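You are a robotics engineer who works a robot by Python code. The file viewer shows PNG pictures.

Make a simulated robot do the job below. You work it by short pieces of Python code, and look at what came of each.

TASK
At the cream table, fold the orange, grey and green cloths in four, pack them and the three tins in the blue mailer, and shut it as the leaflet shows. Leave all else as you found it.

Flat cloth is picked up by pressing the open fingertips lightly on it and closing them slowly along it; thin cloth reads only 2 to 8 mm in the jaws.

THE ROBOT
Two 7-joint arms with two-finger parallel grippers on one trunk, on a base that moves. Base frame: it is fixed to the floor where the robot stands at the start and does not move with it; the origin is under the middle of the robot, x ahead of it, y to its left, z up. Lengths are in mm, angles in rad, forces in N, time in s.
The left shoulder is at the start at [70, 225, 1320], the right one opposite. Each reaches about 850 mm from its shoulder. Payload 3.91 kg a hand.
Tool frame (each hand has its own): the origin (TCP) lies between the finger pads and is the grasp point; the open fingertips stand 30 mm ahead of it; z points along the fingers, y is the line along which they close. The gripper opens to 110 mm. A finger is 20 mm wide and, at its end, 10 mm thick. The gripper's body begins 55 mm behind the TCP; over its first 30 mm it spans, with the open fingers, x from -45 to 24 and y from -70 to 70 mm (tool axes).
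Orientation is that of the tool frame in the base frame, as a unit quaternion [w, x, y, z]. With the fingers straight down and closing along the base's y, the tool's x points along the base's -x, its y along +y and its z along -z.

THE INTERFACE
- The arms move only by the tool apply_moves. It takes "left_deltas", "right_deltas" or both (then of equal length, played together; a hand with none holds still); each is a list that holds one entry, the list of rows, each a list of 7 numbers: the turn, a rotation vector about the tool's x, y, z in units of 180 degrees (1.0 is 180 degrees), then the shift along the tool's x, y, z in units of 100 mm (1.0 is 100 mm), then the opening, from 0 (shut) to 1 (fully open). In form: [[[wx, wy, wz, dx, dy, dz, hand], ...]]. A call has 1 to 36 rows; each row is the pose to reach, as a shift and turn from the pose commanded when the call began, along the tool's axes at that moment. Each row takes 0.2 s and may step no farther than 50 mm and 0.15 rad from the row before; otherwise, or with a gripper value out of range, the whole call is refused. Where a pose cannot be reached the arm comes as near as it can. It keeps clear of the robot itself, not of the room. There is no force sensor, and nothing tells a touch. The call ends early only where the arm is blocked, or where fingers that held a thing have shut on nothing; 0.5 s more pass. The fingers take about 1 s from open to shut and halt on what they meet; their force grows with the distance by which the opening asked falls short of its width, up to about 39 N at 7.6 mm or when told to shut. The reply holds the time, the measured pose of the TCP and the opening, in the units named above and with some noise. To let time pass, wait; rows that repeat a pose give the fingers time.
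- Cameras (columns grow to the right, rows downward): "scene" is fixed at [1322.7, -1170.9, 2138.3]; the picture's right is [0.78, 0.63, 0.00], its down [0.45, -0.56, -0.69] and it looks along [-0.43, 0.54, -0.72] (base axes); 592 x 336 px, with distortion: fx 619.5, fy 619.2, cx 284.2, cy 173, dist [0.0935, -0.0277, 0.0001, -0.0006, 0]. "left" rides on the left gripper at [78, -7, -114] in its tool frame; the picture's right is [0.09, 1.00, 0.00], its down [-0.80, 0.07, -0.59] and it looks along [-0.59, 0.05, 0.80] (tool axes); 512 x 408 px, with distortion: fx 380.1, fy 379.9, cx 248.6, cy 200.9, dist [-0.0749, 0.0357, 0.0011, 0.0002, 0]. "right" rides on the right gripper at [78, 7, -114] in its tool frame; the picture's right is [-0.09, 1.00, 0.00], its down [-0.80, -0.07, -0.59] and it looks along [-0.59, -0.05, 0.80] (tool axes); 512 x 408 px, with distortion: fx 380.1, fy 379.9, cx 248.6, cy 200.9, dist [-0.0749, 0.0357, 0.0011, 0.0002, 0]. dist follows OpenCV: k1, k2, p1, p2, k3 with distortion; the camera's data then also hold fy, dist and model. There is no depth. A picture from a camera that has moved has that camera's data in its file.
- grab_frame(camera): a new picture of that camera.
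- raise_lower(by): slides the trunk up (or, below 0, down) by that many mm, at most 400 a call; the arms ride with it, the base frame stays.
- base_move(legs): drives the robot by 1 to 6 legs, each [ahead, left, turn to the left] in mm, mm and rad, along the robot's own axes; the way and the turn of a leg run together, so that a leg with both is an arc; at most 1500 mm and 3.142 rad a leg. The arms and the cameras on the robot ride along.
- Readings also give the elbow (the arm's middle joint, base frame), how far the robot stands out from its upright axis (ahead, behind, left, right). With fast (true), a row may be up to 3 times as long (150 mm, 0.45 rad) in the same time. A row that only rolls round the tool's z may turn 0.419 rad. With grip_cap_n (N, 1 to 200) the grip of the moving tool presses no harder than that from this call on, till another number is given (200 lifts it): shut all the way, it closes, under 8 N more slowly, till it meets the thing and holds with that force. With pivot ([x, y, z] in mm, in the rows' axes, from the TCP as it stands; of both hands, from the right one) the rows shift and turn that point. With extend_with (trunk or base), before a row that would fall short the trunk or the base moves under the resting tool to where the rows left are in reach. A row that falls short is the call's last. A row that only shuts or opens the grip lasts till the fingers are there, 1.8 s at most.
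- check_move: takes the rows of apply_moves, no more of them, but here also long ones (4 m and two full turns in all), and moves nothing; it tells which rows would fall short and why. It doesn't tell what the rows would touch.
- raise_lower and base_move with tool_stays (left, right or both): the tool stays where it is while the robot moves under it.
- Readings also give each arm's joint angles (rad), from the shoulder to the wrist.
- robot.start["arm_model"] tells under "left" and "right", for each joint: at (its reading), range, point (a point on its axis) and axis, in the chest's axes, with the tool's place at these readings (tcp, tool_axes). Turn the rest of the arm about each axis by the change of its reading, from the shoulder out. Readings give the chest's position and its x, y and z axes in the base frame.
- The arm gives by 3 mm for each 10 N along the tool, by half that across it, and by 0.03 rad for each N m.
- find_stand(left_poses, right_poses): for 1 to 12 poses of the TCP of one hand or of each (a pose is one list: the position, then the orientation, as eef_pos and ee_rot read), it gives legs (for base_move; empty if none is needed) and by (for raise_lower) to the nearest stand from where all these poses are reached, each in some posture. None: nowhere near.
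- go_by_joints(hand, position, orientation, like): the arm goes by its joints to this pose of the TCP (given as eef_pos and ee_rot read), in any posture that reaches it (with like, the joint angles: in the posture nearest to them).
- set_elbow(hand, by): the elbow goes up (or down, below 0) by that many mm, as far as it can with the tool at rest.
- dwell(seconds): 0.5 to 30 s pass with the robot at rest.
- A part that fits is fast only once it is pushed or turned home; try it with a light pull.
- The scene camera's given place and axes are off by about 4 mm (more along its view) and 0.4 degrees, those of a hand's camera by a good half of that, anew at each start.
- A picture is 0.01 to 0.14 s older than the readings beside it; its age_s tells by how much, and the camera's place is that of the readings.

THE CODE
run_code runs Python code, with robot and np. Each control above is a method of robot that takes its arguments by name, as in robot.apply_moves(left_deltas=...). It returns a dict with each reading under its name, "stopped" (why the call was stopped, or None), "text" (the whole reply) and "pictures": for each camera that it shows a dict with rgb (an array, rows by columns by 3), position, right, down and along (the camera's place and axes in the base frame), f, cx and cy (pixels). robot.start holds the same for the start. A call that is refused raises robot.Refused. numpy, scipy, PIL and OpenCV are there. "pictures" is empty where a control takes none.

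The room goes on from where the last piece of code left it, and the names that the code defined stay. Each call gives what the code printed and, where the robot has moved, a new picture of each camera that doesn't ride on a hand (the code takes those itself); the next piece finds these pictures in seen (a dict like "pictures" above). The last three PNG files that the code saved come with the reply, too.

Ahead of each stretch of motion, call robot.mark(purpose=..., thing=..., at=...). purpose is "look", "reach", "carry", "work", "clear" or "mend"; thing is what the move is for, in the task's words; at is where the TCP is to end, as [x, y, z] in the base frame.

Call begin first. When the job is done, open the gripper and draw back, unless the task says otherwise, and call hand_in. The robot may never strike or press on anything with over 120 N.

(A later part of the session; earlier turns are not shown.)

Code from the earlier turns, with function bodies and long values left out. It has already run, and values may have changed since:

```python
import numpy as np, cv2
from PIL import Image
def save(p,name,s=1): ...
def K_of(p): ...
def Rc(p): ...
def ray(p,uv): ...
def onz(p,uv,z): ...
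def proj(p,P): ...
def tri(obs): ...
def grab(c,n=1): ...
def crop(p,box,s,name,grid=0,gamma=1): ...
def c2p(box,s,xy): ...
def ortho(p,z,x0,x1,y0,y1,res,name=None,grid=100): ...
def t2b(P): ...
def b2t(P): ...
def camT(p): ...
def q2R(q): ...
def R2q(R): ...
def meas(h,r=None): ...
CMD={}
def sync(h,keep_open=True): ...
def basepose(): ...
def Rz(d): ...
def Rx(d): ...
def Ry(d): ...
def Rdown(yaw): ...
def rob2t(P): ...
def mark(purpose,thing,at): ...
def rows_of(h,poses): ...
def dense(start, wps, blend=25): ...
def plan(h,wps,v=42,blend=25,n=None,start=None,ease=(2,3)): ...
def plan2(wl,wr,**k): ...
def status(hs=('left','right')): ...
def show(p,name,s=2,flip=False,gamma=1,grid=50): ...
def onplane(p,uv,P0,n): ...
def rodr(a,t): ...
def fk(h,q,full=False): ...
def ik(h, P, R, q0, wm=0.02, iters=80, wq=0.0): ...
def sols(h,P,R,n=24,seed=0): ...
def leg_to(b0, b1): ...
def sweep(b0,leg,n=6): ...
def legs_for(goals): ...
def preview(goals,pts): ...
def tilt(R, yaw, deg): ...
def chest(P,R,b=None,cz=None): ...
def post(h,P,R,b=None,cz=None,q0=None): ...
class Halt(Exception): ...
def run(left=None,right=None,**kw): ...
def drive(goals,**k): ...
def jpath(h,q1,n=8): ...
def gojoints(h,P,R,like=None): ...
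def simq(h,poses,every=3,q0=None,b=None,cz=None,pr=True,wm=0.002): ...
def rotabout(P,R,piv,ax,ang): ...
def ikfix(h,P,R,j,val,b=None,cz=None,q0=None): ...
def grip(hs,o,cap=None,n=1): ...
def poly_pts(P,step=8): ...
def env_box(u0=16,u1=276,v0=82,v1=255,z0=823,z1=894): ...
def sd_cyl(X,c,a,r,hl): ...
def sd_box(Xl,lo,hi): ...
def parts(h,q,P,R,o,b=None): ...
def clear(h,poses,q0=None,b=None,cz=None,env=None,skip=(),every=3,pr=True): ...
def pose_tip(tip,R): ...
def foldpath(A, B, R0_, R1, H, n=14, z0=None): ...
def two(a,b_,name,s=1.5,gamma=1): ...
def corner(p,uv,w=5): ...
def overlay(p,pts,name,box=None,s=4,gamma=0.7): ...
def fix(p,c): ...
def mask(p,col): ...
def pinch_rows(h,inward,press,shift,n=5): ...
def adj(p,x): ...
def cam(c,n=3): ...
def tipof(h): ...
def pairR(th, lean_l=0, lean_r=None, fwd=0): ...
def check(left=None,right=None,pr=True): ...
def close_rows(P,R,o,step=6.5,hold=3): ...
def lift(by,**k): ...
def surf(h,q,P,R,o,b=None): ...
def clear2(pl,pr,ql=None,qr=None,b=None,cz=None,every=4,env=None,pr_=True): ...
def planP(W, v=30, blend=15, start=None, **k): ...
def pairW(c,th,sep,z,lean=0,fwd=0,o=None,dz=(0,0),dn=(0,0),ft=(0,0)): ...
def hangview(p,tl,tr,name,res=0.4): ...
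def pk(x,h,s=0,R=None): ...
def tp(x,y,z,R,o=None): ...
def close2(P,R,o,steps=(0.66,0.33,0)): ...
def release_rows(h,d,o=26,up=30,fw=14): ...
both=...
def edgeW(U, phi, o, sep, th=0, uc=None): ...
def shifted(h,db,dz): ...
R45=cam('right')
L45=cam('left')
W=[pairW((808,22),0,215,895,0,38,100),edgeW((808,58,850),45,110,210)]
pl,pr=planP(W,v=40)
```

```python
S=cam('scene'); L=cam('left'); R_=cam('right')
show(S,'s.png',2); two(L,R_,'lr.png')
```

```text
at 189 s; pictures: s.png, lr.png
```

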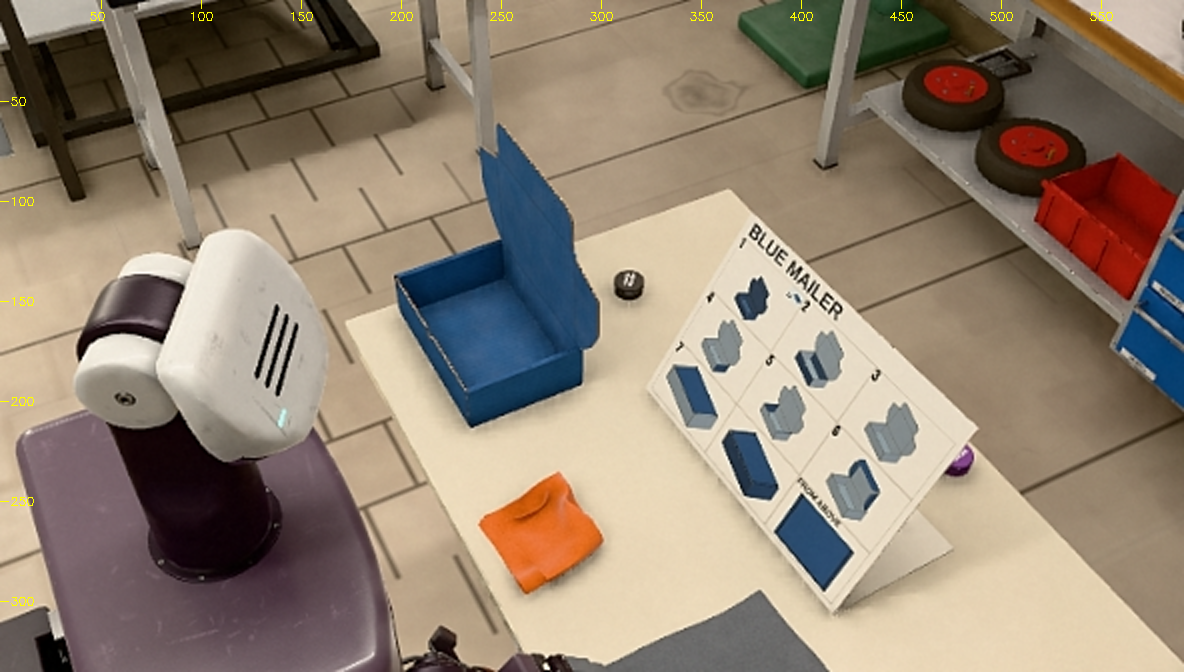

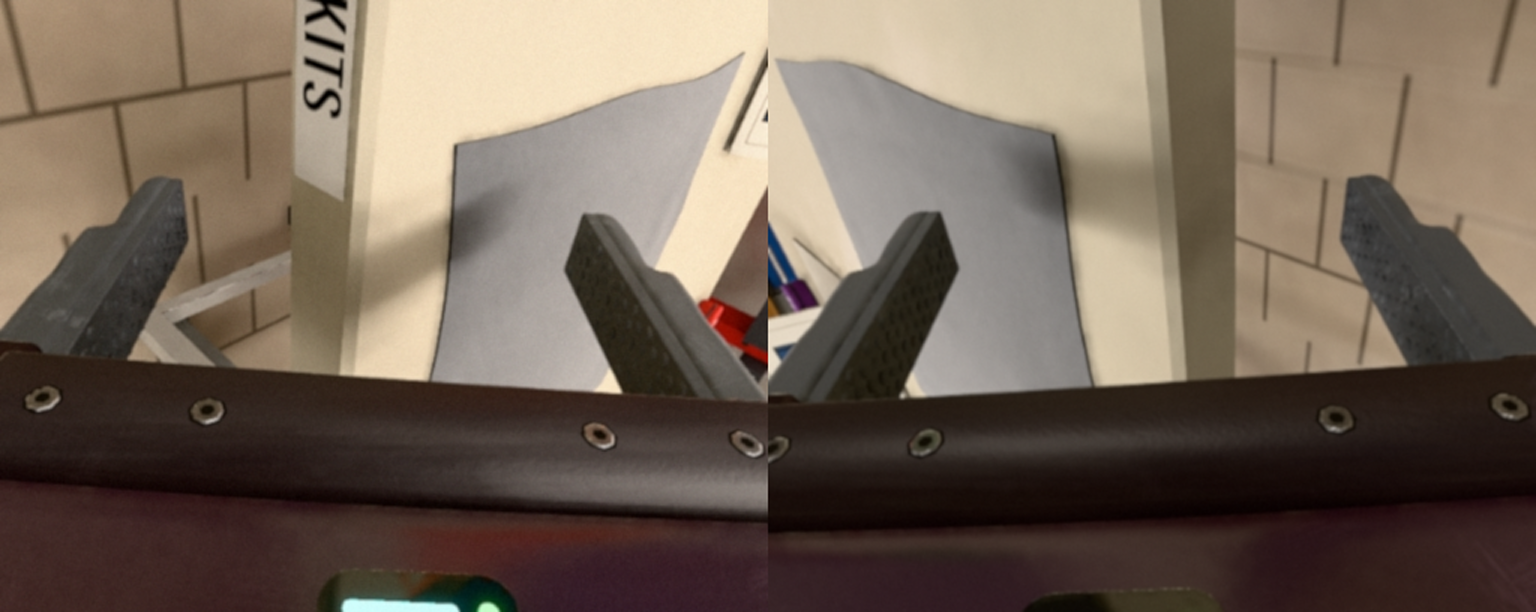

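```python
def edgeW2(uc,vl,vr,z,phi,o,sep):
    return edgeW((uc,vl,z),phi,o,sep)[0],edgeW((uc,vr,z),phi,o,sep)[1]
mark('work','grey cloth',pairW((808,-1),0,210,828,0,45,50)[0][0])
a1,b1=planP([edgeW2(808,66,70,828,45,110,210),edgeW2(808,66,70,820,45,110,210)],v=16,blend=3)
a2,b2=planP([edgeW2(808,7,7,820,45,110,210)],v=16,start=(a1[-1],b1[-1]))
a3,b3=planP([edgeW2(808,7,7,828,45,104,210),pairW((808,-3),0,210,827,0,45,54)],v=22,blend=4,start=(a2[-1],b2[-1]))
pl=a1+a2+a3; pr=b1+b2+b3
print(len(a1),len(a2),len(a3))
if check(pl,pr):
    run(pl,pr)
    L=cam('left'); R_=cam('right'); two(L,R_,'lr.png')
    both(L,R_,821.7,640,980,-60,120,'o.png',res=0.5)
```

```text
5 7 5
every row is in reach
left pos [701.04 -24.34 848.4 ] err [-1.96 -0.12  0.19] rot err [-0.   0.1  0.2] open 53.8 elbow [ 467.08 -348.85 1143.  ] q [-0.335, 0.45, -0.993, 1.695, 0.827, -0.487, -1.18]
right pos [912.14 -24.01 847.6 ] err [-0.86  0.2  -0.61] rot err [-0.  -0.1  0.1] open 54.1 elbow [1173.89 -291.51 1145.  ] q [-0.127, 0.552, -1.279, 1.674, 0.951, -0.613, -1.009]
t 193.4 base [ 808.25 -333.7 ] 90.77 chest z 1408.6 stopped None
at 193 s; pictures: scene, lr.png, o.png
```

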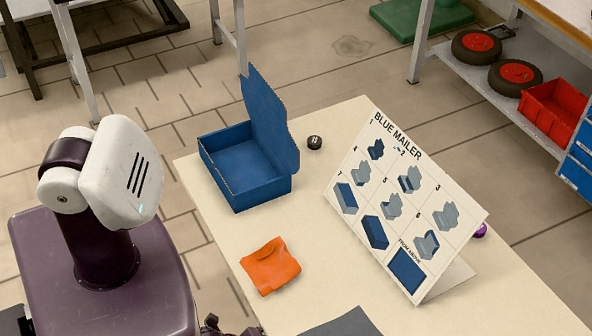

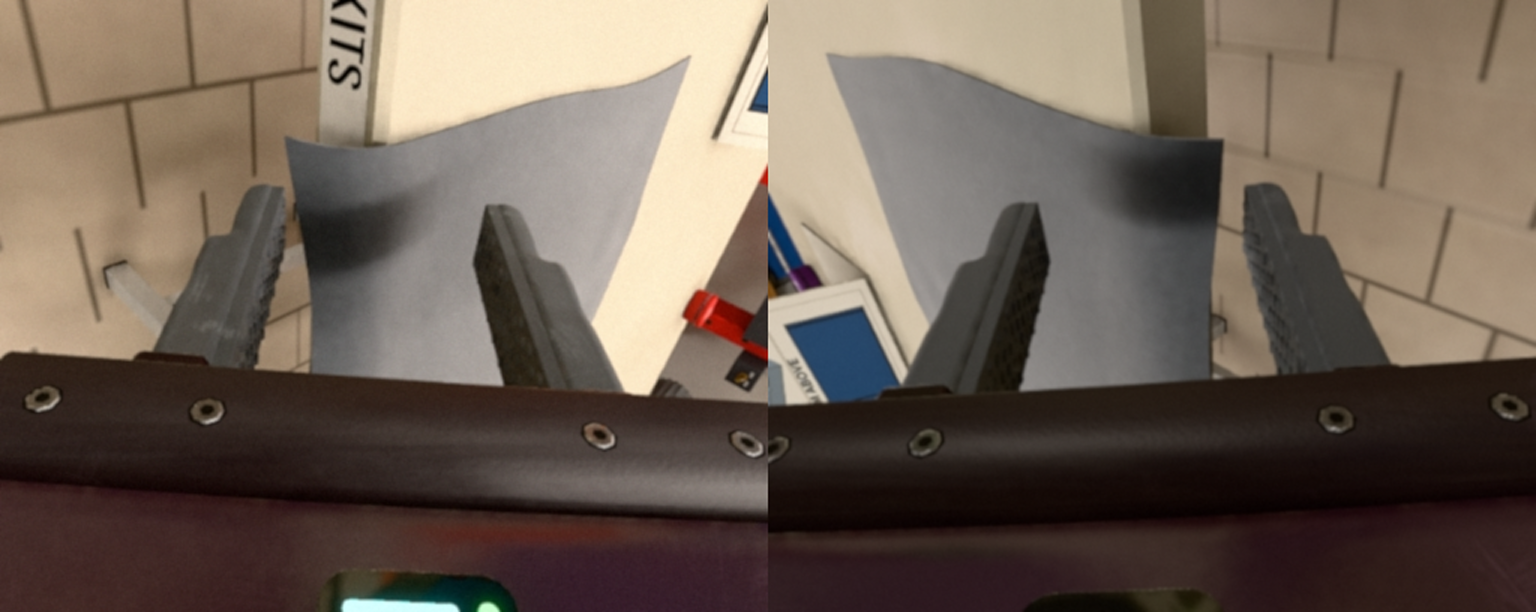

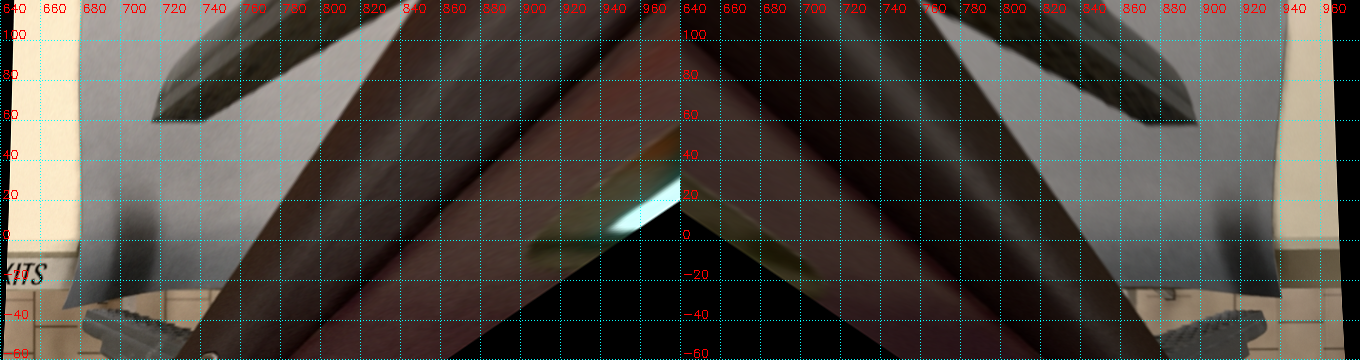

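```python
f=lambda x,y,off=0: ((x-off+.5)/1.5-.5,(y+.5)/1.5-.5)
print('FL',onz(L,f(690,57),821.7),'FR',onz(R_,f(827,54,768),821.7))
print('NL',onplane(L,f(286,136),[679,0,0],np.array([1.,0,0])),'NR',onplane(R_,f(1223,140,768),[937,0,0],np.array([1.,0,0])))
for uv in [(295,190),(303,240),(310,300)]:
    print('L edge',[np.round(onz(L,f(*uv),z),1) for z in (816,811,806)])
for uv in [(1220,190),(1216,240),(1213,300)]:
    print('R edge',[np.round(onz(R_,f(*uv,768),z),1) for z in (816,811,806)])
both(L,R_,821.7,640,980,150,300,'o.png',res=0.5)
```

```text
FL [677.79 236.52 821.7 ] FR [935.27 237.27 821.7 ]
NL [679.   -20.77 804.67] NR [937.   -23.15 814.63]
L edge [array([688.7, -26.6, 816. ]), array([691.8, -22.5, 811. ]), array([694.9, -18.5, 806. ])]
L edge [array([704.8, -23.5, 816. ]), array([708.6, -19.3, 811. ]), array([712.4, -15.1, 806. ])]
L edge [array([727. , -20.2, 816. ]), array([731.9, -15.9, 811. ]), array([736.8, -11.6, 806. ])]
R edge [array([923.8, -23.2, 816. ]), array([920.7, -19.2, 811. ]), array([917.6, -15.2, 806. ])]
R edge [array([908.1, -21.7, 816. ]), array([904.3, -17.6, 811. ]), array([900.4, -13.6, 806. ])]
R edge [array([886.6, -20.3, 816. ]), array([881.7, -16.2, 811. ]), array([876.9, -12.1, 806. ])]
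at 193 s; pictures: o.png
```

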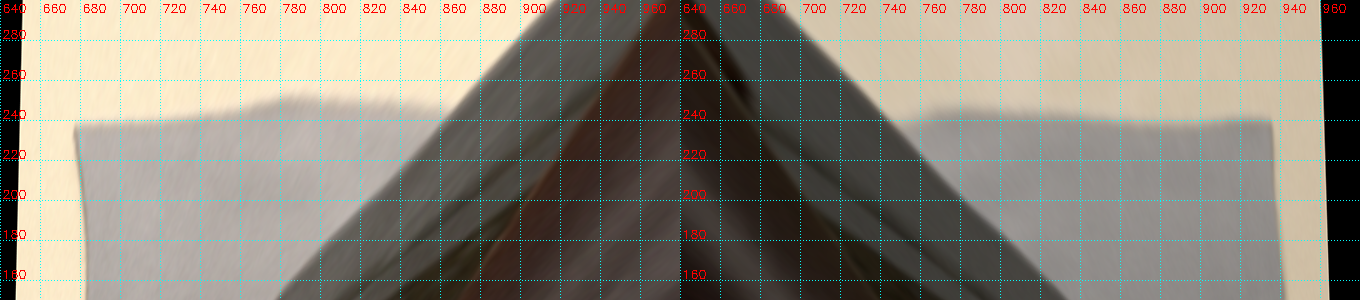

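```python
def lowW(v,z,o,phi=45,sep=210,uc=808):
    c=np.array([v,z])+o/2*np.array([np.cos(np.radians(phi)),np.sin(np.radians(phi))])
    return pairW((uc,c[0]),0,sep,c[1],0,phi,o)
W=[lowW(-24,798,66),lowW(-14,786,72),lowW(-6,781,72),lowW(-5,793,62),lowW(-5,805,48),lowW(-5,815,34),lowW(-4,822,18),lowW(-2,827,0)]
pl=[w[0] for w in W]; pr=[w[1] for w in W]
mark('reach','grey cloth',pl[-1][0])
if check(pl,pr):
    run(pl,pr)
    L=cam('left'); R_=cam('right'); two(L,R_,'lr.png')
```

```text
every row is in reach
left pos [701.42 -22.74 848.8 ] err [-1.58  0.47  0.59] rot err [-0.  -0.1  0.1] open 1.8 elbow [ 467.99 -348.44 1143.  ] q [-0.333, 0.45, -0.99, 1.695, 0.82, -0.489, -1.178]
right pos [912.48 -23.31 848.8 ] err [-0.52 -0.1   0.59] rot err [ 0.2 -0.2  0.1] open 2.1 elbow [1172.98 -291.93 1145.  ] q [-0.129, 0.55, -1.274, 1.676, 0.955, -0.607, -1.016]
t 195.5 base [ 808.25 -333.7 ] 90.77 chest z 1408.7 stopped None
at 196 s; pictures: scene, lr.png
```

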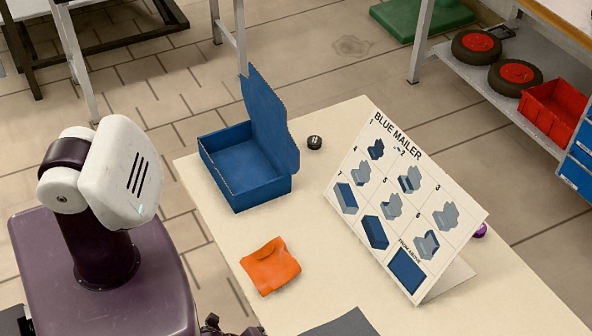

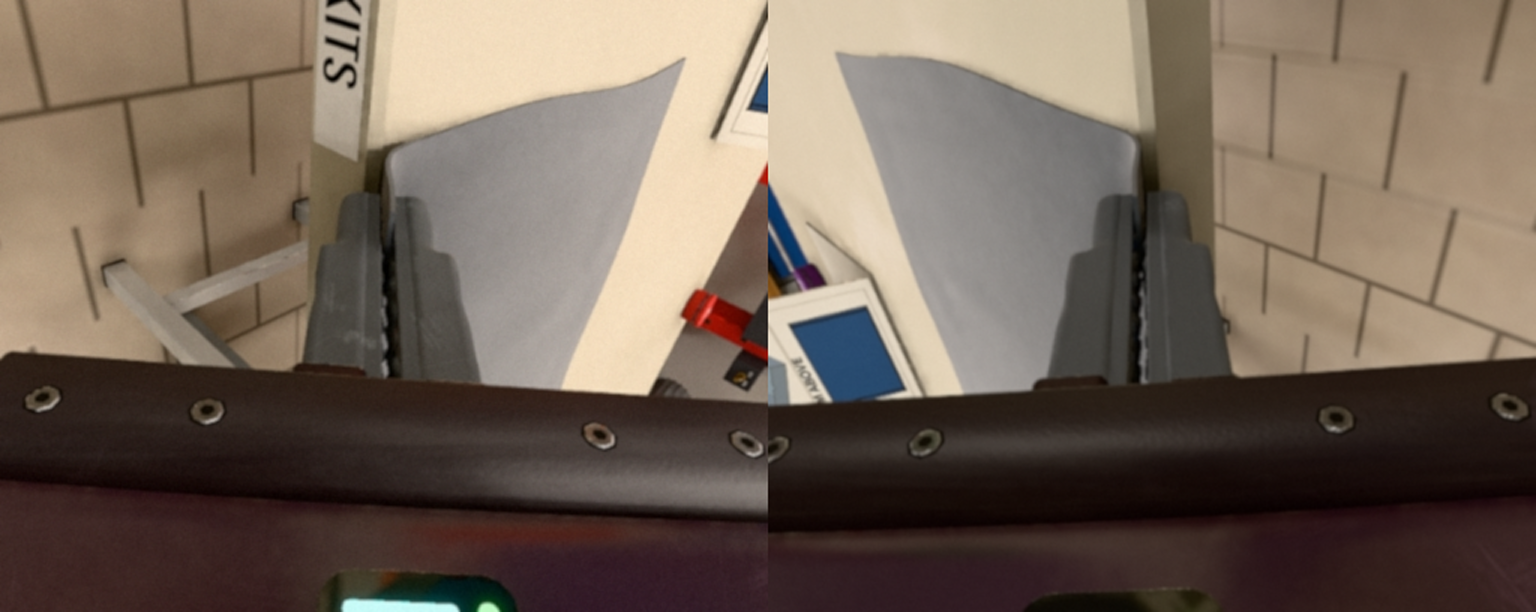

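```python
print('FL',onz(L,f(686,59),821.7),'FR',onz(R_,f(835,52,768),821.7))
a=overlay(L,[tipof('left')],None,(200,70,330,260),4); b_=overlay(R_,[tipof('right')],None,(190,70,320,260),4)
Image.fromarray(np.hstack([a,b_])).save('z.png')
W=[pairW((808,30),0,210,875,0,35,0),pairW((808,103),0,210,925,0,12,0),pairW((808,170),0,210,885,0,-3,0),pairW((808,200),0,210,855,0,-10,0)]
pl,pr=planP(W,v=30,blend=25)
clear2(pl,pr,every=3); check(pl,pr)
```

```text
FL [679.1  233.95 821.7 ] FR [936.83 232.69 821.7 ]
   0 [703. -17. 858.] [-0.32  0.45 -0.98  1.73  0.81 -0.56 -1.21] e 0.0 m 0.66
   3 [703.  33. 913.] [-0.23  0.42 -0.82  1.92  0.59 -1.05 -1.25] e 0.0 m 0.6
   6 [703.  94. 948.] [-0.07  0.14 -0.5   1.82  0.26 -1.49 -1.32] e 0.0 m 0.52
   9 [703. 168. 916.] [ 0.25 -0.08 -0.3   1.3   0.16 -1.61 -1.44] e 0.0 m 0.32
   12 [703. 205. 885.] [ 0.52 -0.16 -0.19  0.83  0.11 -1.54 -1.45] e 0.0 m 0.24
left rows 13 clear {'box': (337.9, 'cam', 12), 'lid': (279.3, 'cam', 12), 'leaf': (124.9, 'body', 12)} min margin 0.24 max err 0.0 j6min -1.61
   0 [913. -17. 858.] [-0.13  0.58 -1.25  1.73  0.92 -0.67 -1.01] e 0.0 m 0.55
   3 [913.  33. 913.] [-0.1   0.61 -0.95  1.94  0.44 -1.09 -0.89] e 0.0 m 0.57
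   6 [913.  94. 948.] [-0.11  0.16 -0.38  1.85 -0.17 -1.48 -0.98] e 0.0 m 0.53
   9 [913. 168. 916.] [ 0.23 -0.07 -0.19  1.33 -0.23 -1.61 -1.13] e 0.0 m 0.33
   12 [913. 205. 885.] [ 0.49 -0.11 -0.13  0.88 -0.21 -1.56 -1.18] e 0.0 m 0.29
right rows 13 clear {'box': (593.2, 'body', 12), 'lid': (526.0, 'j6', 12), 'leaf': (182.2, 'body', 12)} min margin 0.29 max err 0.0 j6min -1.61
arm-arm (81.1, 'j6', 0) camera index -1.29 -1.29
every row is in reach
at 196 s; pictures: scene, z.png
```

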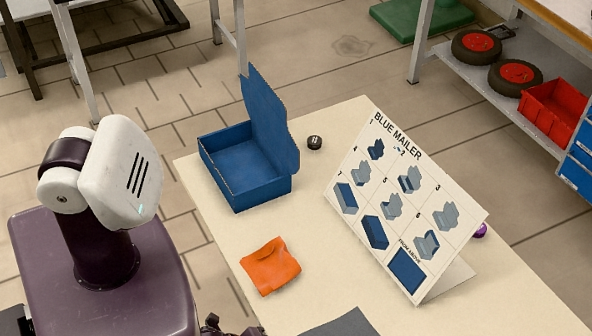

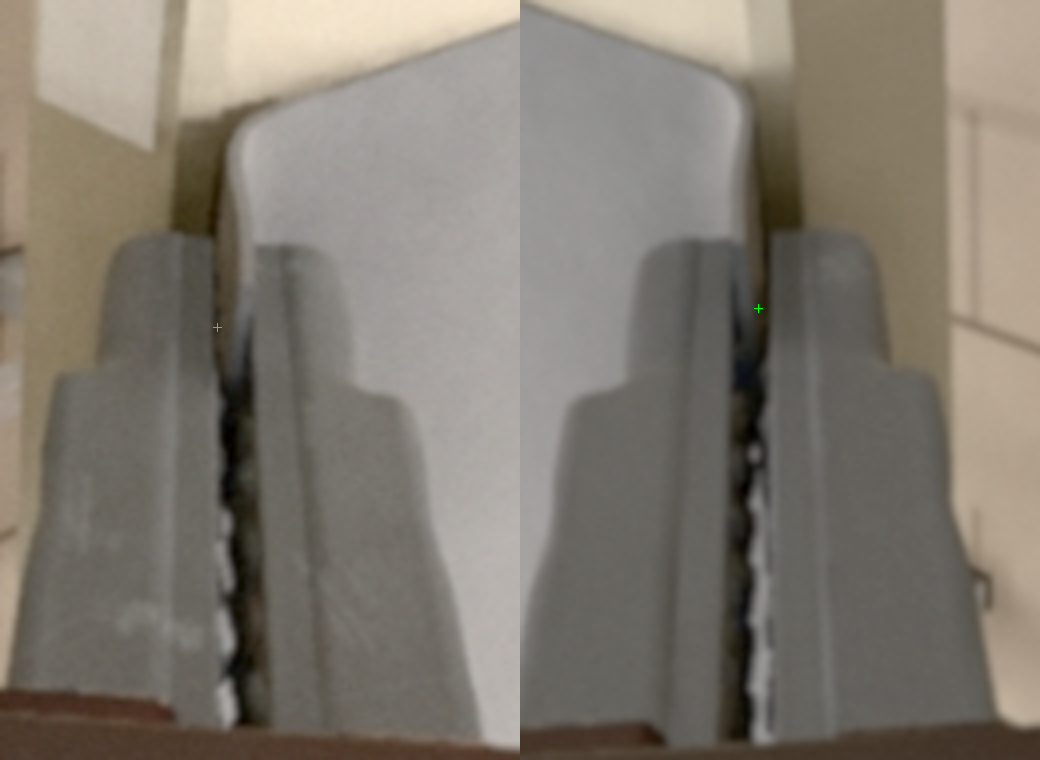

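```python
mark('work','grey cloth',pl[-1][0])
run(pl,pr)
L=cam('left'); R_=cam('right'); two(L,R_,'lr.png')
both(L,R_,821.7,640,980,60,300,'o.png',res=0.5)
```

```text
left pos [701.35 205.57 883.8 ] err [-1.65  0.36 -0.74] rot err [ 0.3 -0.1  0. ] open 1.8 elbow [ 628.13 -109.6  1157.  ] q [0.49, -0.143, -0.182, 0.887, 0.093, -1.557, -1.438]
right pos [912.2  205.46 884.2 ] err [-0.8   0.25 -0.34] rot err [ 0.4  0.  -0.1] open 1.8 elbow [ 993.26 -109.65 1154.  ] q [0.482, -0.119, -0.154, 0.908, -0.127, -1.56, -1.244]
t 198.6 base [ 808.25 -333.7 ] 90.77 chest z 1408.6 stopped None
at 199 s; pictures: scene, lr.png, o.png
```

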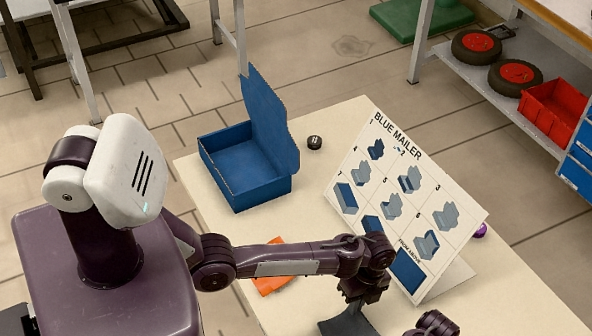

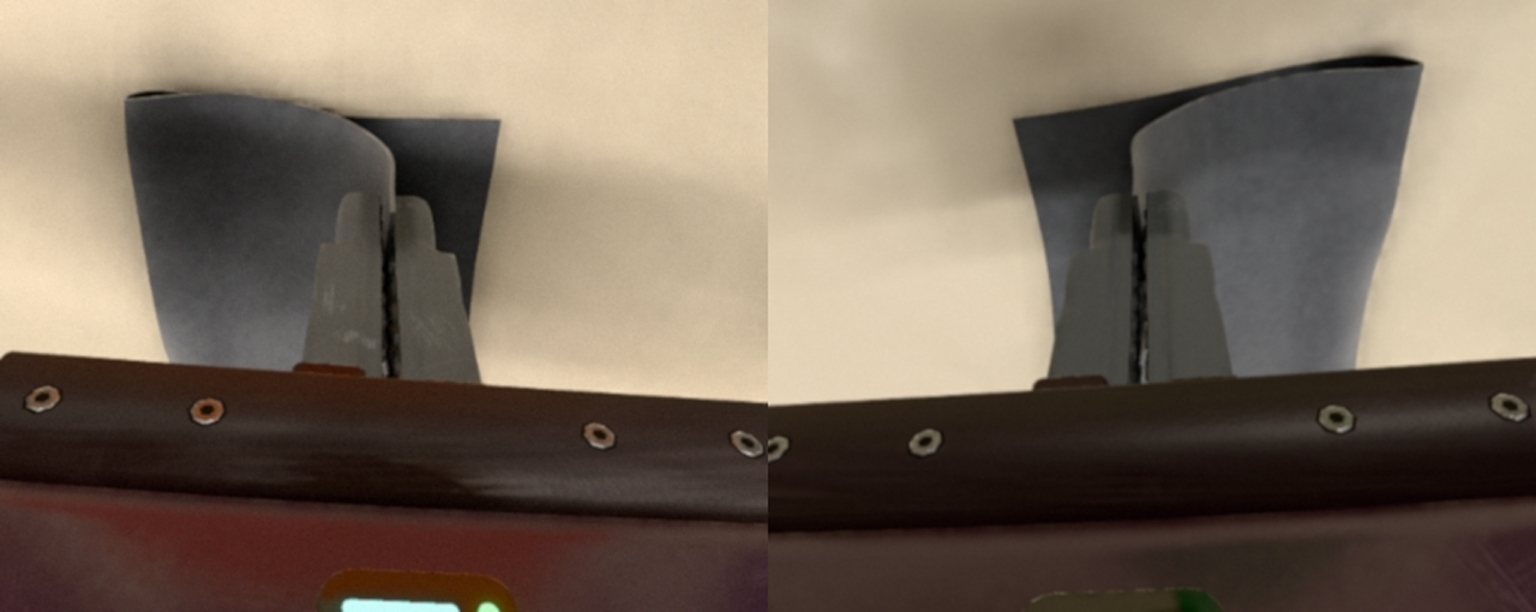

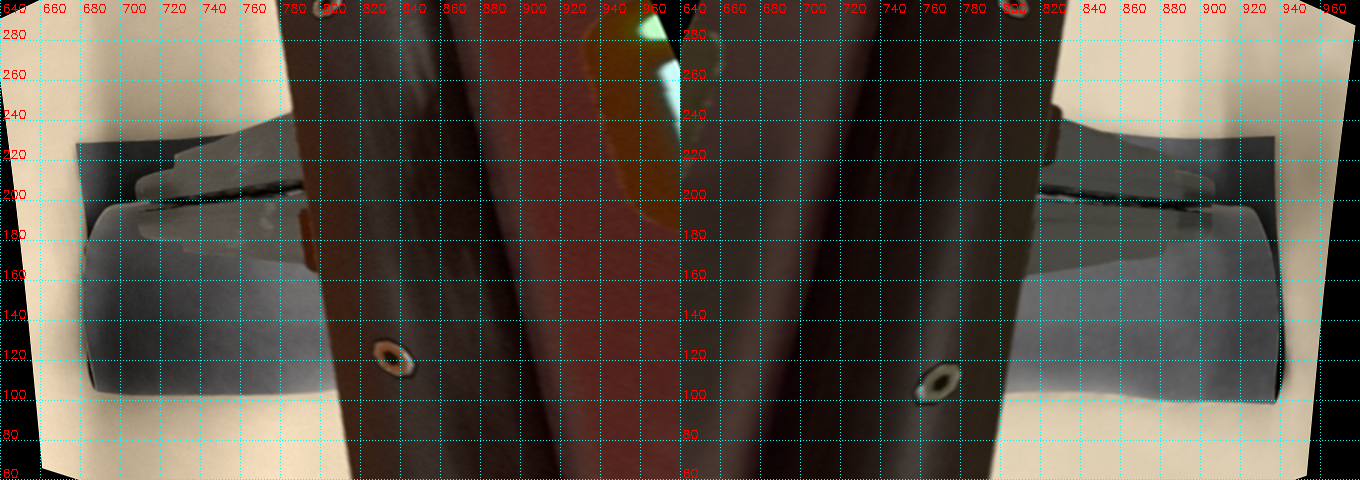

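```python
print([np.round(j['range'],2).tolist() for j in robot.start['arm_model']['left']['joints']] if 'joints' in robot.start['arm_model']['left'] else robot.start['arm_model']['left'])
for yaw in (90,-90):
    print('yaw',yaw)
    W=[tp(720,225,860,Rdown(yaw*0.1),60),tp(770,195,885,Rdown(yaw*0.55),90),tp(808,168,870,Rdown(yaw),100),tp(808,168,824,Rdown(yaw),100),tp(770,108,824,Rdown(0),100)]
    pl=plan('left',W,v=40,blend=5); clear('left',pl,every=3)
```

```text
{'at': [0.89832, -0.30665, -0.23108, 0.90303, -0.0075, -1.83277, 0.38903], 'range': [[-1.15192, 2.96706], [-0.40143, 2.56563], [-2.56563, 2.56563], [0.03491, 2.51327], [-1.46608, 1.46608], [-2.00713, 2.00713], [-3.00197, 3.00197]], 'point': [[64.9, 158.4, 0.0], [64.9, 228.4, -0.1], [132.2, 201.1, -53.2], [300.3, 133.0, -161.0], [560.1, 29.0, -103.8], [627.0, 1.6, -83.6], [627.4, 1.3, -138.6]], 'axis': [[0.0, -1.0, 0.0026], [0.6199, 0.002, 0.7847], [-0.7481, 0.3035, 0.5901], [-0.3726, -0.928, 0.0049], [-0.2474, 0.1044, 0.9633], [-0.3793, -0.9253, 0.0029], [-0.0081, 0.0064, 0.9999]], 'slides': [False, False, False, False, False, False, False], 'tcp': [628.5, 0.4, -273.6], 'tool_axes': [[-1.0, 0.0, -0.0081], [0.0, 1.0, -0.0064], [0.0081, -0.0064, -0.9999]]}
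yaw 90
   0 [707. 210. 886.] [ 0.5  -0.16 -0.2   0.86  0.11 -1.52 -1.4 ] e 0.0 m 0.24
   3 [734. 217. 897.] [ 0.44 -0.18 -0.29  0.97  0.29 -1.44 -1.17] e 0.0 m 0.22
   6 [763. 199. 911.] [ 0.41 -0.22 -0.38  1.03  0.5  -1.48 -0.89] e 0.0 m 0.18
   9 [786. 183. 909.] [ 0.39 -0.27 -0.42  1.01  0.68 -1.46 -0.6 ] e 0.0 m 0.13
   12 [808. 168. 898.] [ 0.38 -0.34 -0.43  0.96  0.81 -1.4  -0.29] e 0.0 m 0.06
   15 [802. 158. 854.] [ 0.34 -0.3  -0.39  0.91  0.54 -1.31 -0.33] e 0.0 m 0.1
   18 [792. 143. 854.] [ 0.26 -0.21 -0.46  1.05  0.34 -1.37 -0.52] e 0.0 m 0.19
   21 [782. 127. 854.] [ 0.2  -0.13 -0.48  1.16  0.13 -1.41 -0.72] e 0.0 m 0.27
   24 [773. 112. 854.] [ 0.16 -0.07 -0.48  1.24 -0.07 -1.42 -0.91] e 0.0 m 0.33
   26 [770. 108. 854.] [ 0.15 -0.05 -0.48  1.26 -0.14 -1.43 -0.97] e 0.0 m 0.35
left rows 27 clear {'box': (341.8, 'cam', 0), 'lid': (282.8, 'cam', 0), 'leaf': (91.2, 'f+', 2)} min margin 0.03 max err 0.0 j6min -1.52
yaw -90
   0 [707. 210. 886.] [ 0.5  -0.15 -0.21  0.86  0.08 -1.52 -1.44] e 0.0 m 0.25
   3 [734. 217. 897.] [ 0.44 -0.13 -0.29  0.99 -0.06 -1.45 -1.56] e 0.0 m 0.27
   6 [763. 199. 911.] [ 0.41 -0.13 -0.34  1.07 -0.25 -1.5  -1.73] e 0.0 m 0.27
   9 [786. 183. 909.] [ 0.41 -0.14 -0.38  1.06 -0.43 -1.49 -1.92] e 0.0 m 0.27
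   12 [808. 168. 898.] [ 0.43 -0.13 -0.45  1.01 -0.6  -1.44 -2.09] e 0.0 m 0.27
   15 [802. 158. 854.] [ 0.41 -0.11 -0.51  0.93 -0.45 -1.33 -1.95] e 0.0 m 0.29
   18 [792. 143. 854.] [ 0.31 -0.1  -0.48  1.06 -0.29 -1.38 -1.72] e 0.0 m 0.3
   21 [782. 127. 854.] [ 0.22 -0.09 -0.48  1.16 -0.11 -1.41 -1.49] e 0.0 m 0.31
   24 [773. 112. 854.] [ 0.15 -0.09 -0.48  1.24  0.06 -1.42 -1.27] e 0.0 m 0.31
   26 [770. 108. 854.] [ 0.13 -0.09 -0.48  1.27  0.11 -1.43 -1.2 ] e 0.0 m 0.31
left rows 27 clear {'box': (342.9, 'cam', 0), 'lid': (283.9, 'cam', 0), 'leaf': (91.2, 'f+', 2)} min margin 0.25 max err 0.0 j6min -1.52
at 199 s; pictures: none, as the robot has not moved
```

```python
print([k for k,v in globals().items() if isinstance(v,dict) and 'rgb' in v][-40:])
show(R45,'a.png',2); print(R45['position'],R45['along'])
```

```text
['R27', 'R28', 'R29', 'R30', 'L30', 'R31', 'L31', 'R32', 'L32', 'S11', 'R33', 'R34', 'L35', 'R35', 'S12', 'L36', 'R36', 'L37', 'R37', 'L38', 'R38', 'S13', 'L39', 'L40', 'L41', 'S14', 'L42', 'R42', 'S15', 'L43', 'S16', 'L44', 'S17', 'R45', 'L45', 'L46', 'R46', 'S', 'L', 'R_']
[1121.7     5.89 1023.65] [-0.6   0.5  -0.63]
at 199 s; pictures: a.png
```

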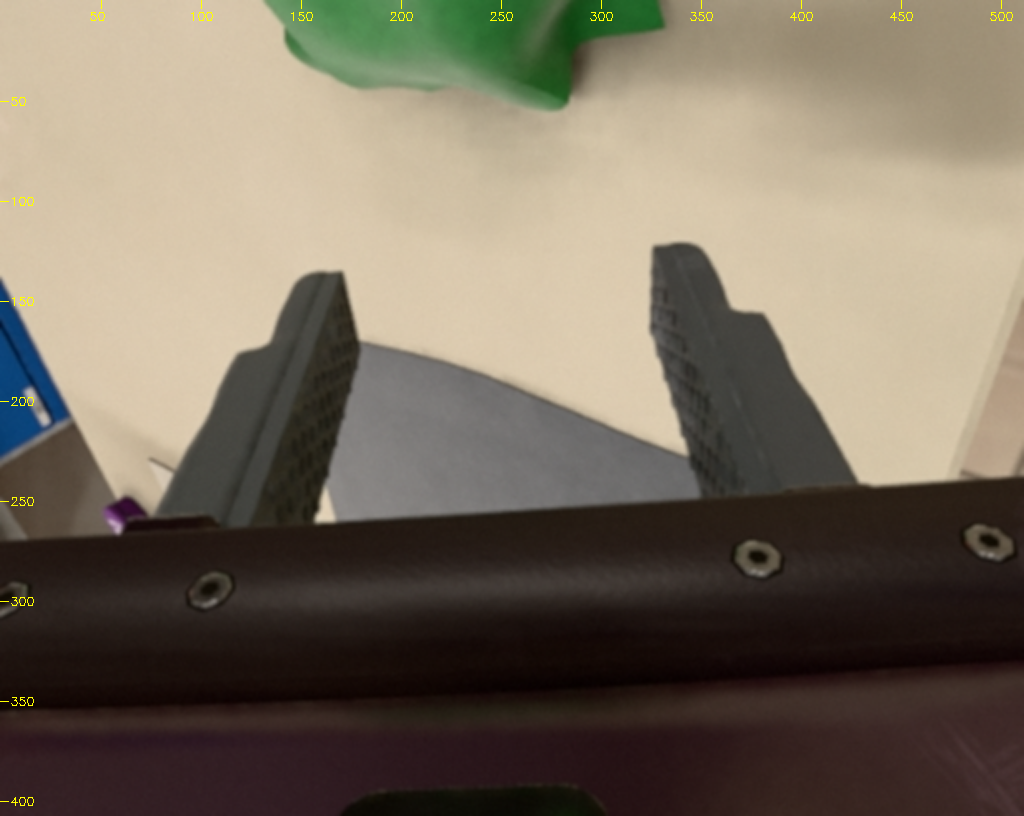

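```python
Wl=[pairW((808,201),0,210,846,0,-10,0,dn=(-1,1)),pairW((808,202),0,210,837,0,-10,0,dn=(-1.5,1.5)),pairW((808,202),0,210,832,0,-10,0,dn=(-1.5,1.5)),pairW((808,202),0,210,832,0,-10,28,dn=(-1.5,1.5))]
a1=[w[0] for w in Wl]; b1=[w[1] for w in Wl]
w2=pairW((808,232),0,210,834,0,-5,30); w3=pairW((808,236),0,210,862,0,0,40)
a2,b2=planP([w2,w3],v=20,blend=8,start=(a1[-1],b1[-1]),)
RG=tilt(tilt(Rdown(180),0,10),90,25)
a3=plan('left',[tp(745,205,900,Rdown(-35),70),tp(808,168,890,Rdown(-90),96)],start=a2[-1],v=40)
b3=plan('right',[tp(960,200,910,tilt(Rdown(180),90,6),60),tp(1190,80,950,RG,90)],start=b2[-1],v=40)
pl=a1+a2+a3; pr=b1+b2+b3
clear2(pl,pr,every=4); ok=check(pl,pr)
```

```text
0 [703. 205. 876.] [ 0.53 -0.16 -0.18  0.79  0.09 -1.51 -1.43] e 0.0 m 0.24
   4 [703. 214. 862.] [ 0.57 -0.16 -0.17  0.69  0.06 -1.43 -1.4 ] e 0.0 m 0.24
   8 [703. 236. 892.] [ 0.5  -0.13 -0.22  0.9   0.05 -1.42 -1.37] e 0.0 m 0.27
   12 [732. 215. 918.] [ 0.43 -0.12 -0.28  1.07 -0.15 -1.52 -1.55] e 0.0 m 0.28
   16 [767. 192. 926.] [ 0.4  -0.13 -0.32  1.13 -0.39 -1.55 -1.79] e 0.0 m 0.27
   20 [801. 172. 921.] [ 0.41 -0.15 -0.39  1.1  -0.61 -1.53 -2.03] e 0.0 m 0.26
   22 [808. 168. 920.] [ 0.42 -0.15 -0.4   1.08 -0.65 -1.52 -2.08] e 0.0 m 0.25
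left rows 23 clear {'box': (332.9, 'cam', 3), 'lid': (279.0, 'cam', 5), 'leaf': (87.3, 'f+', 6)} min margin 0.24 max err 0.0 j6min -1.56
   0 [913. 207. 876.] [ 0.51 -0.11 -0.14  0.83 -0.13 -1.52 -1.25] e 0.0 m 0.29
   4 [913. 216. 862.] [ 0.55 -0.11 -0.15  0.73 -0.14 -1.44 -1.24] e 0.0 m 0.29
   8 [913. 236. 892.] [ 0.48 -0.08 -0.19  0.94 -0.15 -1.42 -1.2 ] e 0.0 m 0.32
   12 [999. 175. 946.] [ 0.1   0.04 -0.07  1.59 -0.24 -1.53 -1.24] e 0.0 m 0.45
   16 [1129.  100.  968.] [-0.27  0.09  0.24  1.95 -0.35 -1.33 -1.36] e 0.0 m 0.49
   20 [1185.   68.  977.] [-0.36  0.03  0.46  2.03 -0.48 -1.2  -1.41] e 0.0 m 0.43
   22 [1185.   68.  977.] [-0.36  0.04  0.46  2.03 -0.49 -1.2  -1.39] e 0.0 m 0.44
right rows 23 clear {'box': (590.7, 'j6', 3), 'lid': (526.5, 'j6', 4), 'leaf': (164.7, 'body', 5)} min margin 0.29 max err 0.0 j6min -1.54
arm-arm (87.9, 'j6', 8) camera index -1.24 -1.22
every row is in reach
at 199 s; pictures: scene
```

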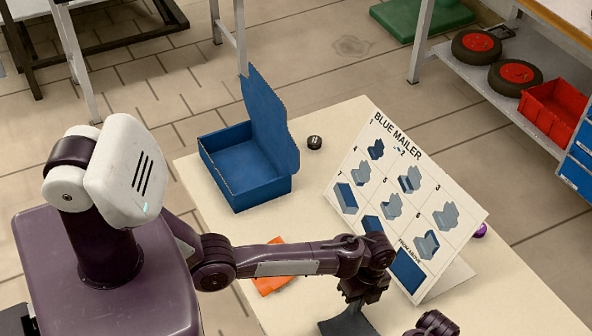

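```python
mark('work','grey cloth',a1[2][0])
run(a1[:3],b1[:3])
L=cam('left'); R_=cam('right'); two(L,R_,'lr.png',gamma=0.7)
both(L,R_,821.7,640,980,60,300,'o.png',res=0.5)
```

```text
left pos [702.15 205.5  862.  ] err [-0.85 -0.21  0.46] rot err [ 0.3 -0.1  0. ] open 1.8 elbow [ 629.31 -102.49 1161.  ] q [0.52, -0.15, -0.169, 0.78, 0.08, -1.478, -1.431]
right pos [912.09 209.36 861.2 ] err [-0.91  0.65 -0.34] rot err [-0.1 -0.1 -0.1] open 1.8 elbow [ 992.07  -94.83 1164.  ] q [0.541, -0.12, -0.157, 0.752, -0.12, -1.473, -1.246]
t 200.3 base [ 808.25 -333.7 ] 90.77 chest z 1408.6 stopped None
at 201 s; pictures: scene, lr.png, o.png
```

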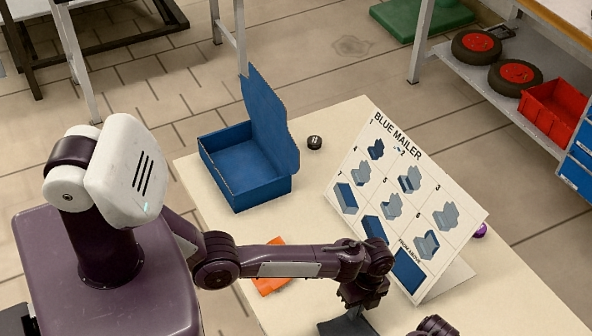

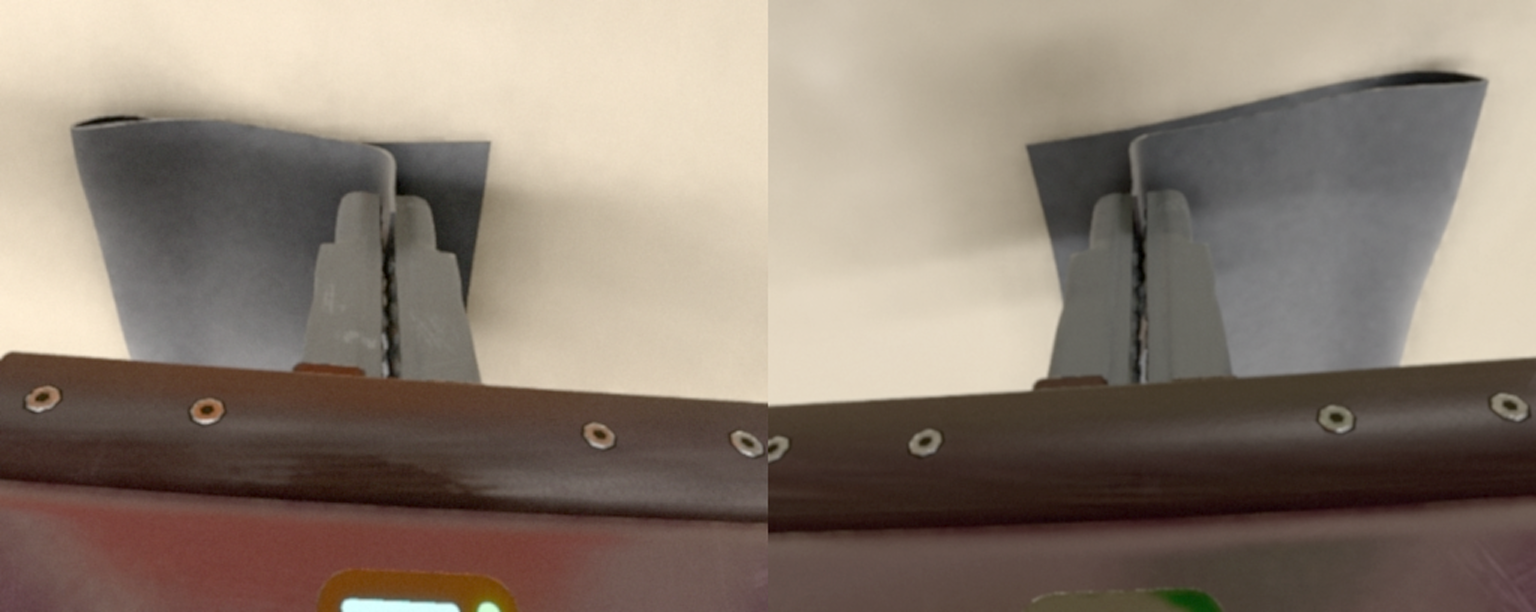

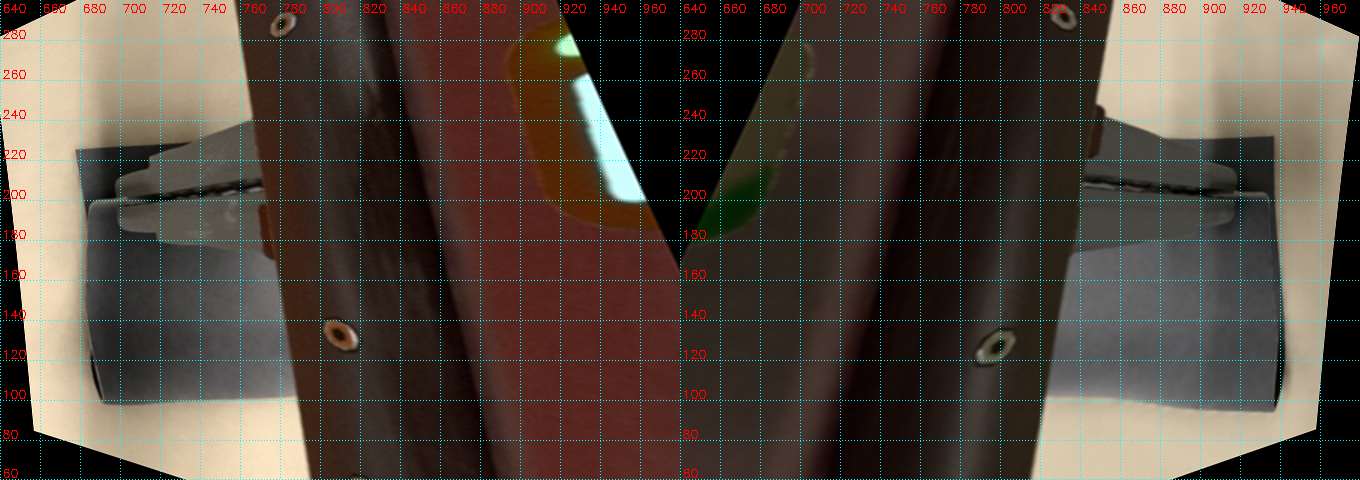

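```python
mark('clear','grey cloth',a3[-1][0])
pl=a1[3:]+a2+a3; pr=b1[3:]+b2+b3
if check(pl,pr):
    run(pl,pr)
    L=cam('left'); R_=cam('right'); two(L,R_,'lr.png',gamma=0.8)
    ortho(L,824,640,980,40,300,0.4,'o.png',grid=20); ortho(R_,824,950,1400,-20,420,0.5,'o2.png',grid=50)
```

```text
every row is in reach
left pos [806.93 167.91 920.3 ] err [-1.07 -0.09  0.3 ] rot err [-0.2 -0.1  0. ] open 95.4 elbow [ 633.06 -140.28 1141.  ] q [0.38, -0.147, -0.384, 1.14, -0.546, -1.539, -2.192]
right pos [1184.08   67.66  977.3 ] err [-0.71  0.14  0.52] rot err [ 0.2 -0.1  0.2] open 88.9 elbow [1038.03 -352.71 1122.  ] q [-0.358, -0.012, 0.44, 2.044, -0.387, -1.21, -1.515]
t 206.1 base [ 808.25 -333.7 ] 90.77 chest z 1408.9 stopped None
at 206 s; pictures: scene, lr.png, o.png, o2.png
```

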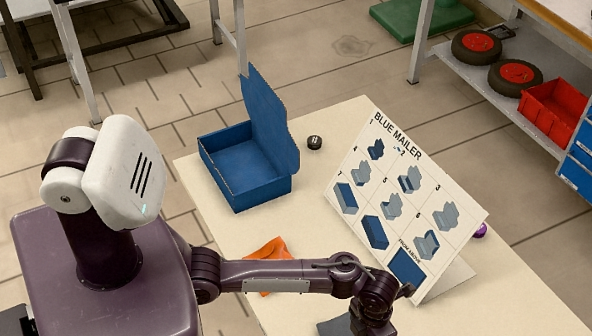

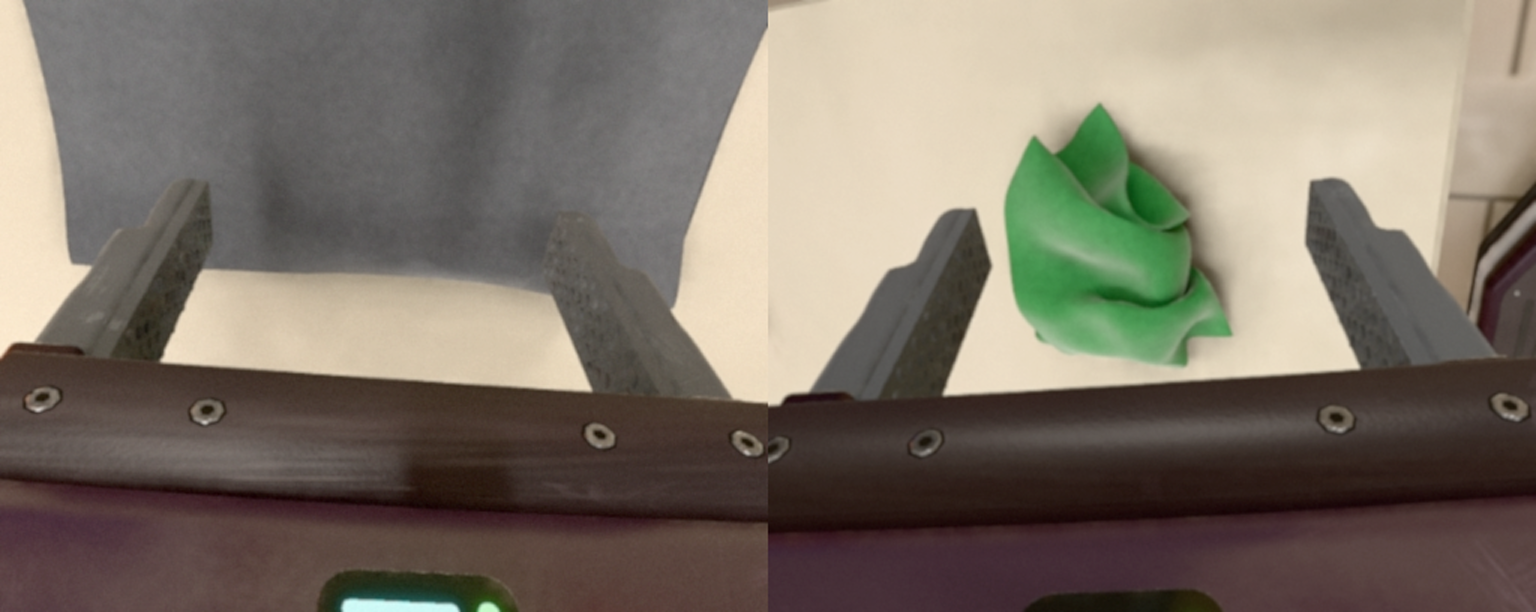

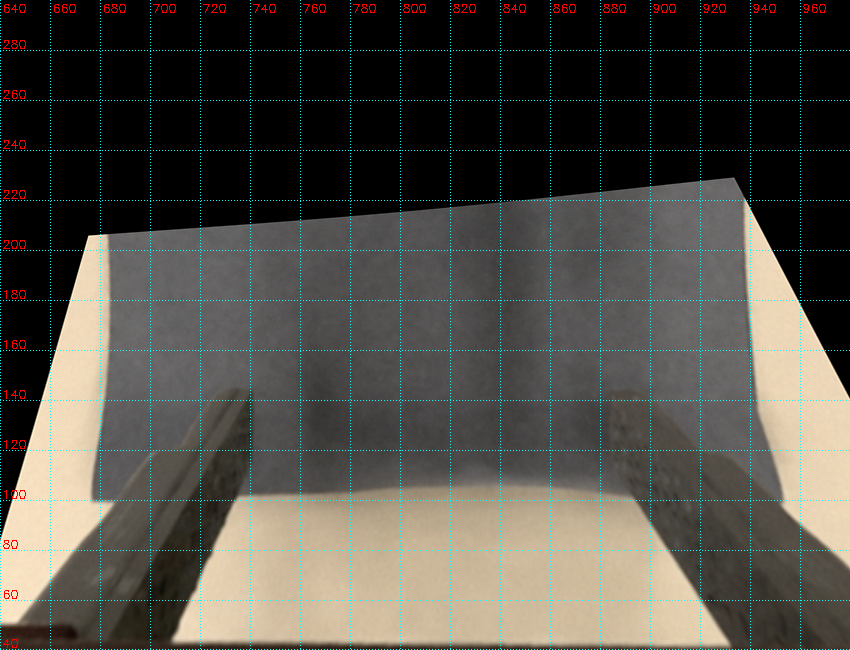

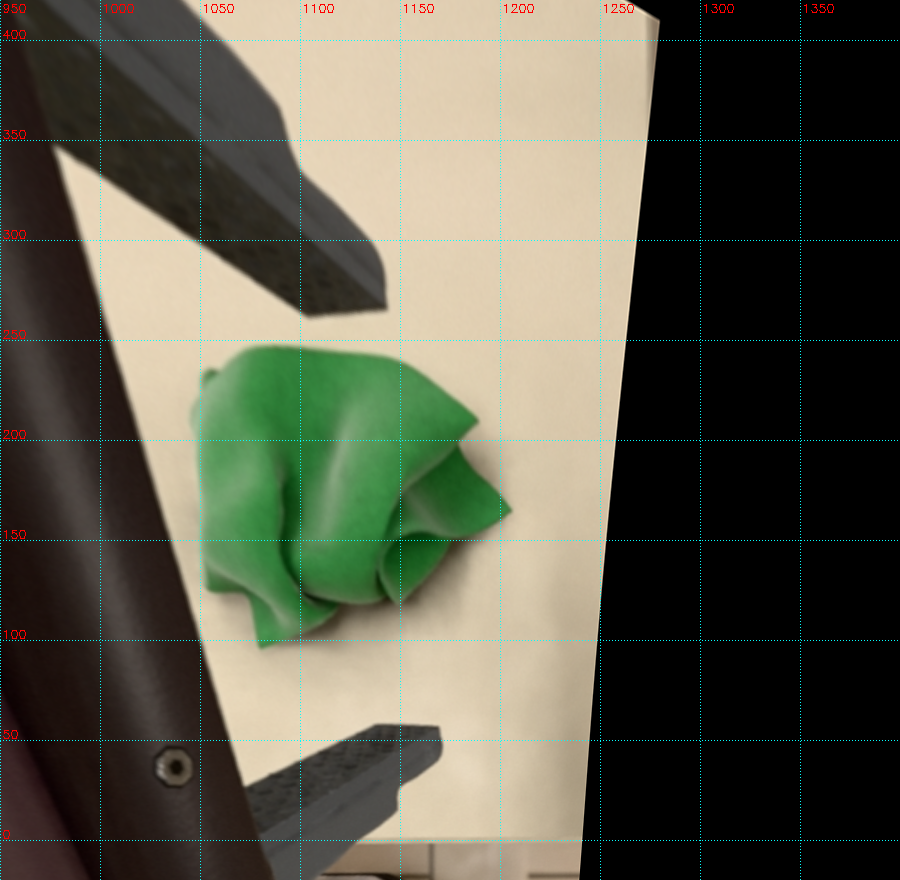

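```python
GR1=R_; S=cam('scene',6); crop(S,(290,290,410,336),8,'a.png',gamma=0.7); ortho(S,824,640,860,60,300,0.4,'o.png',grid=20)
crop(GR1,(140,50,330,260),5,'g.png',grid=20)
```

```text
at 206 s; pictures: a.png, o.png, g.png
```

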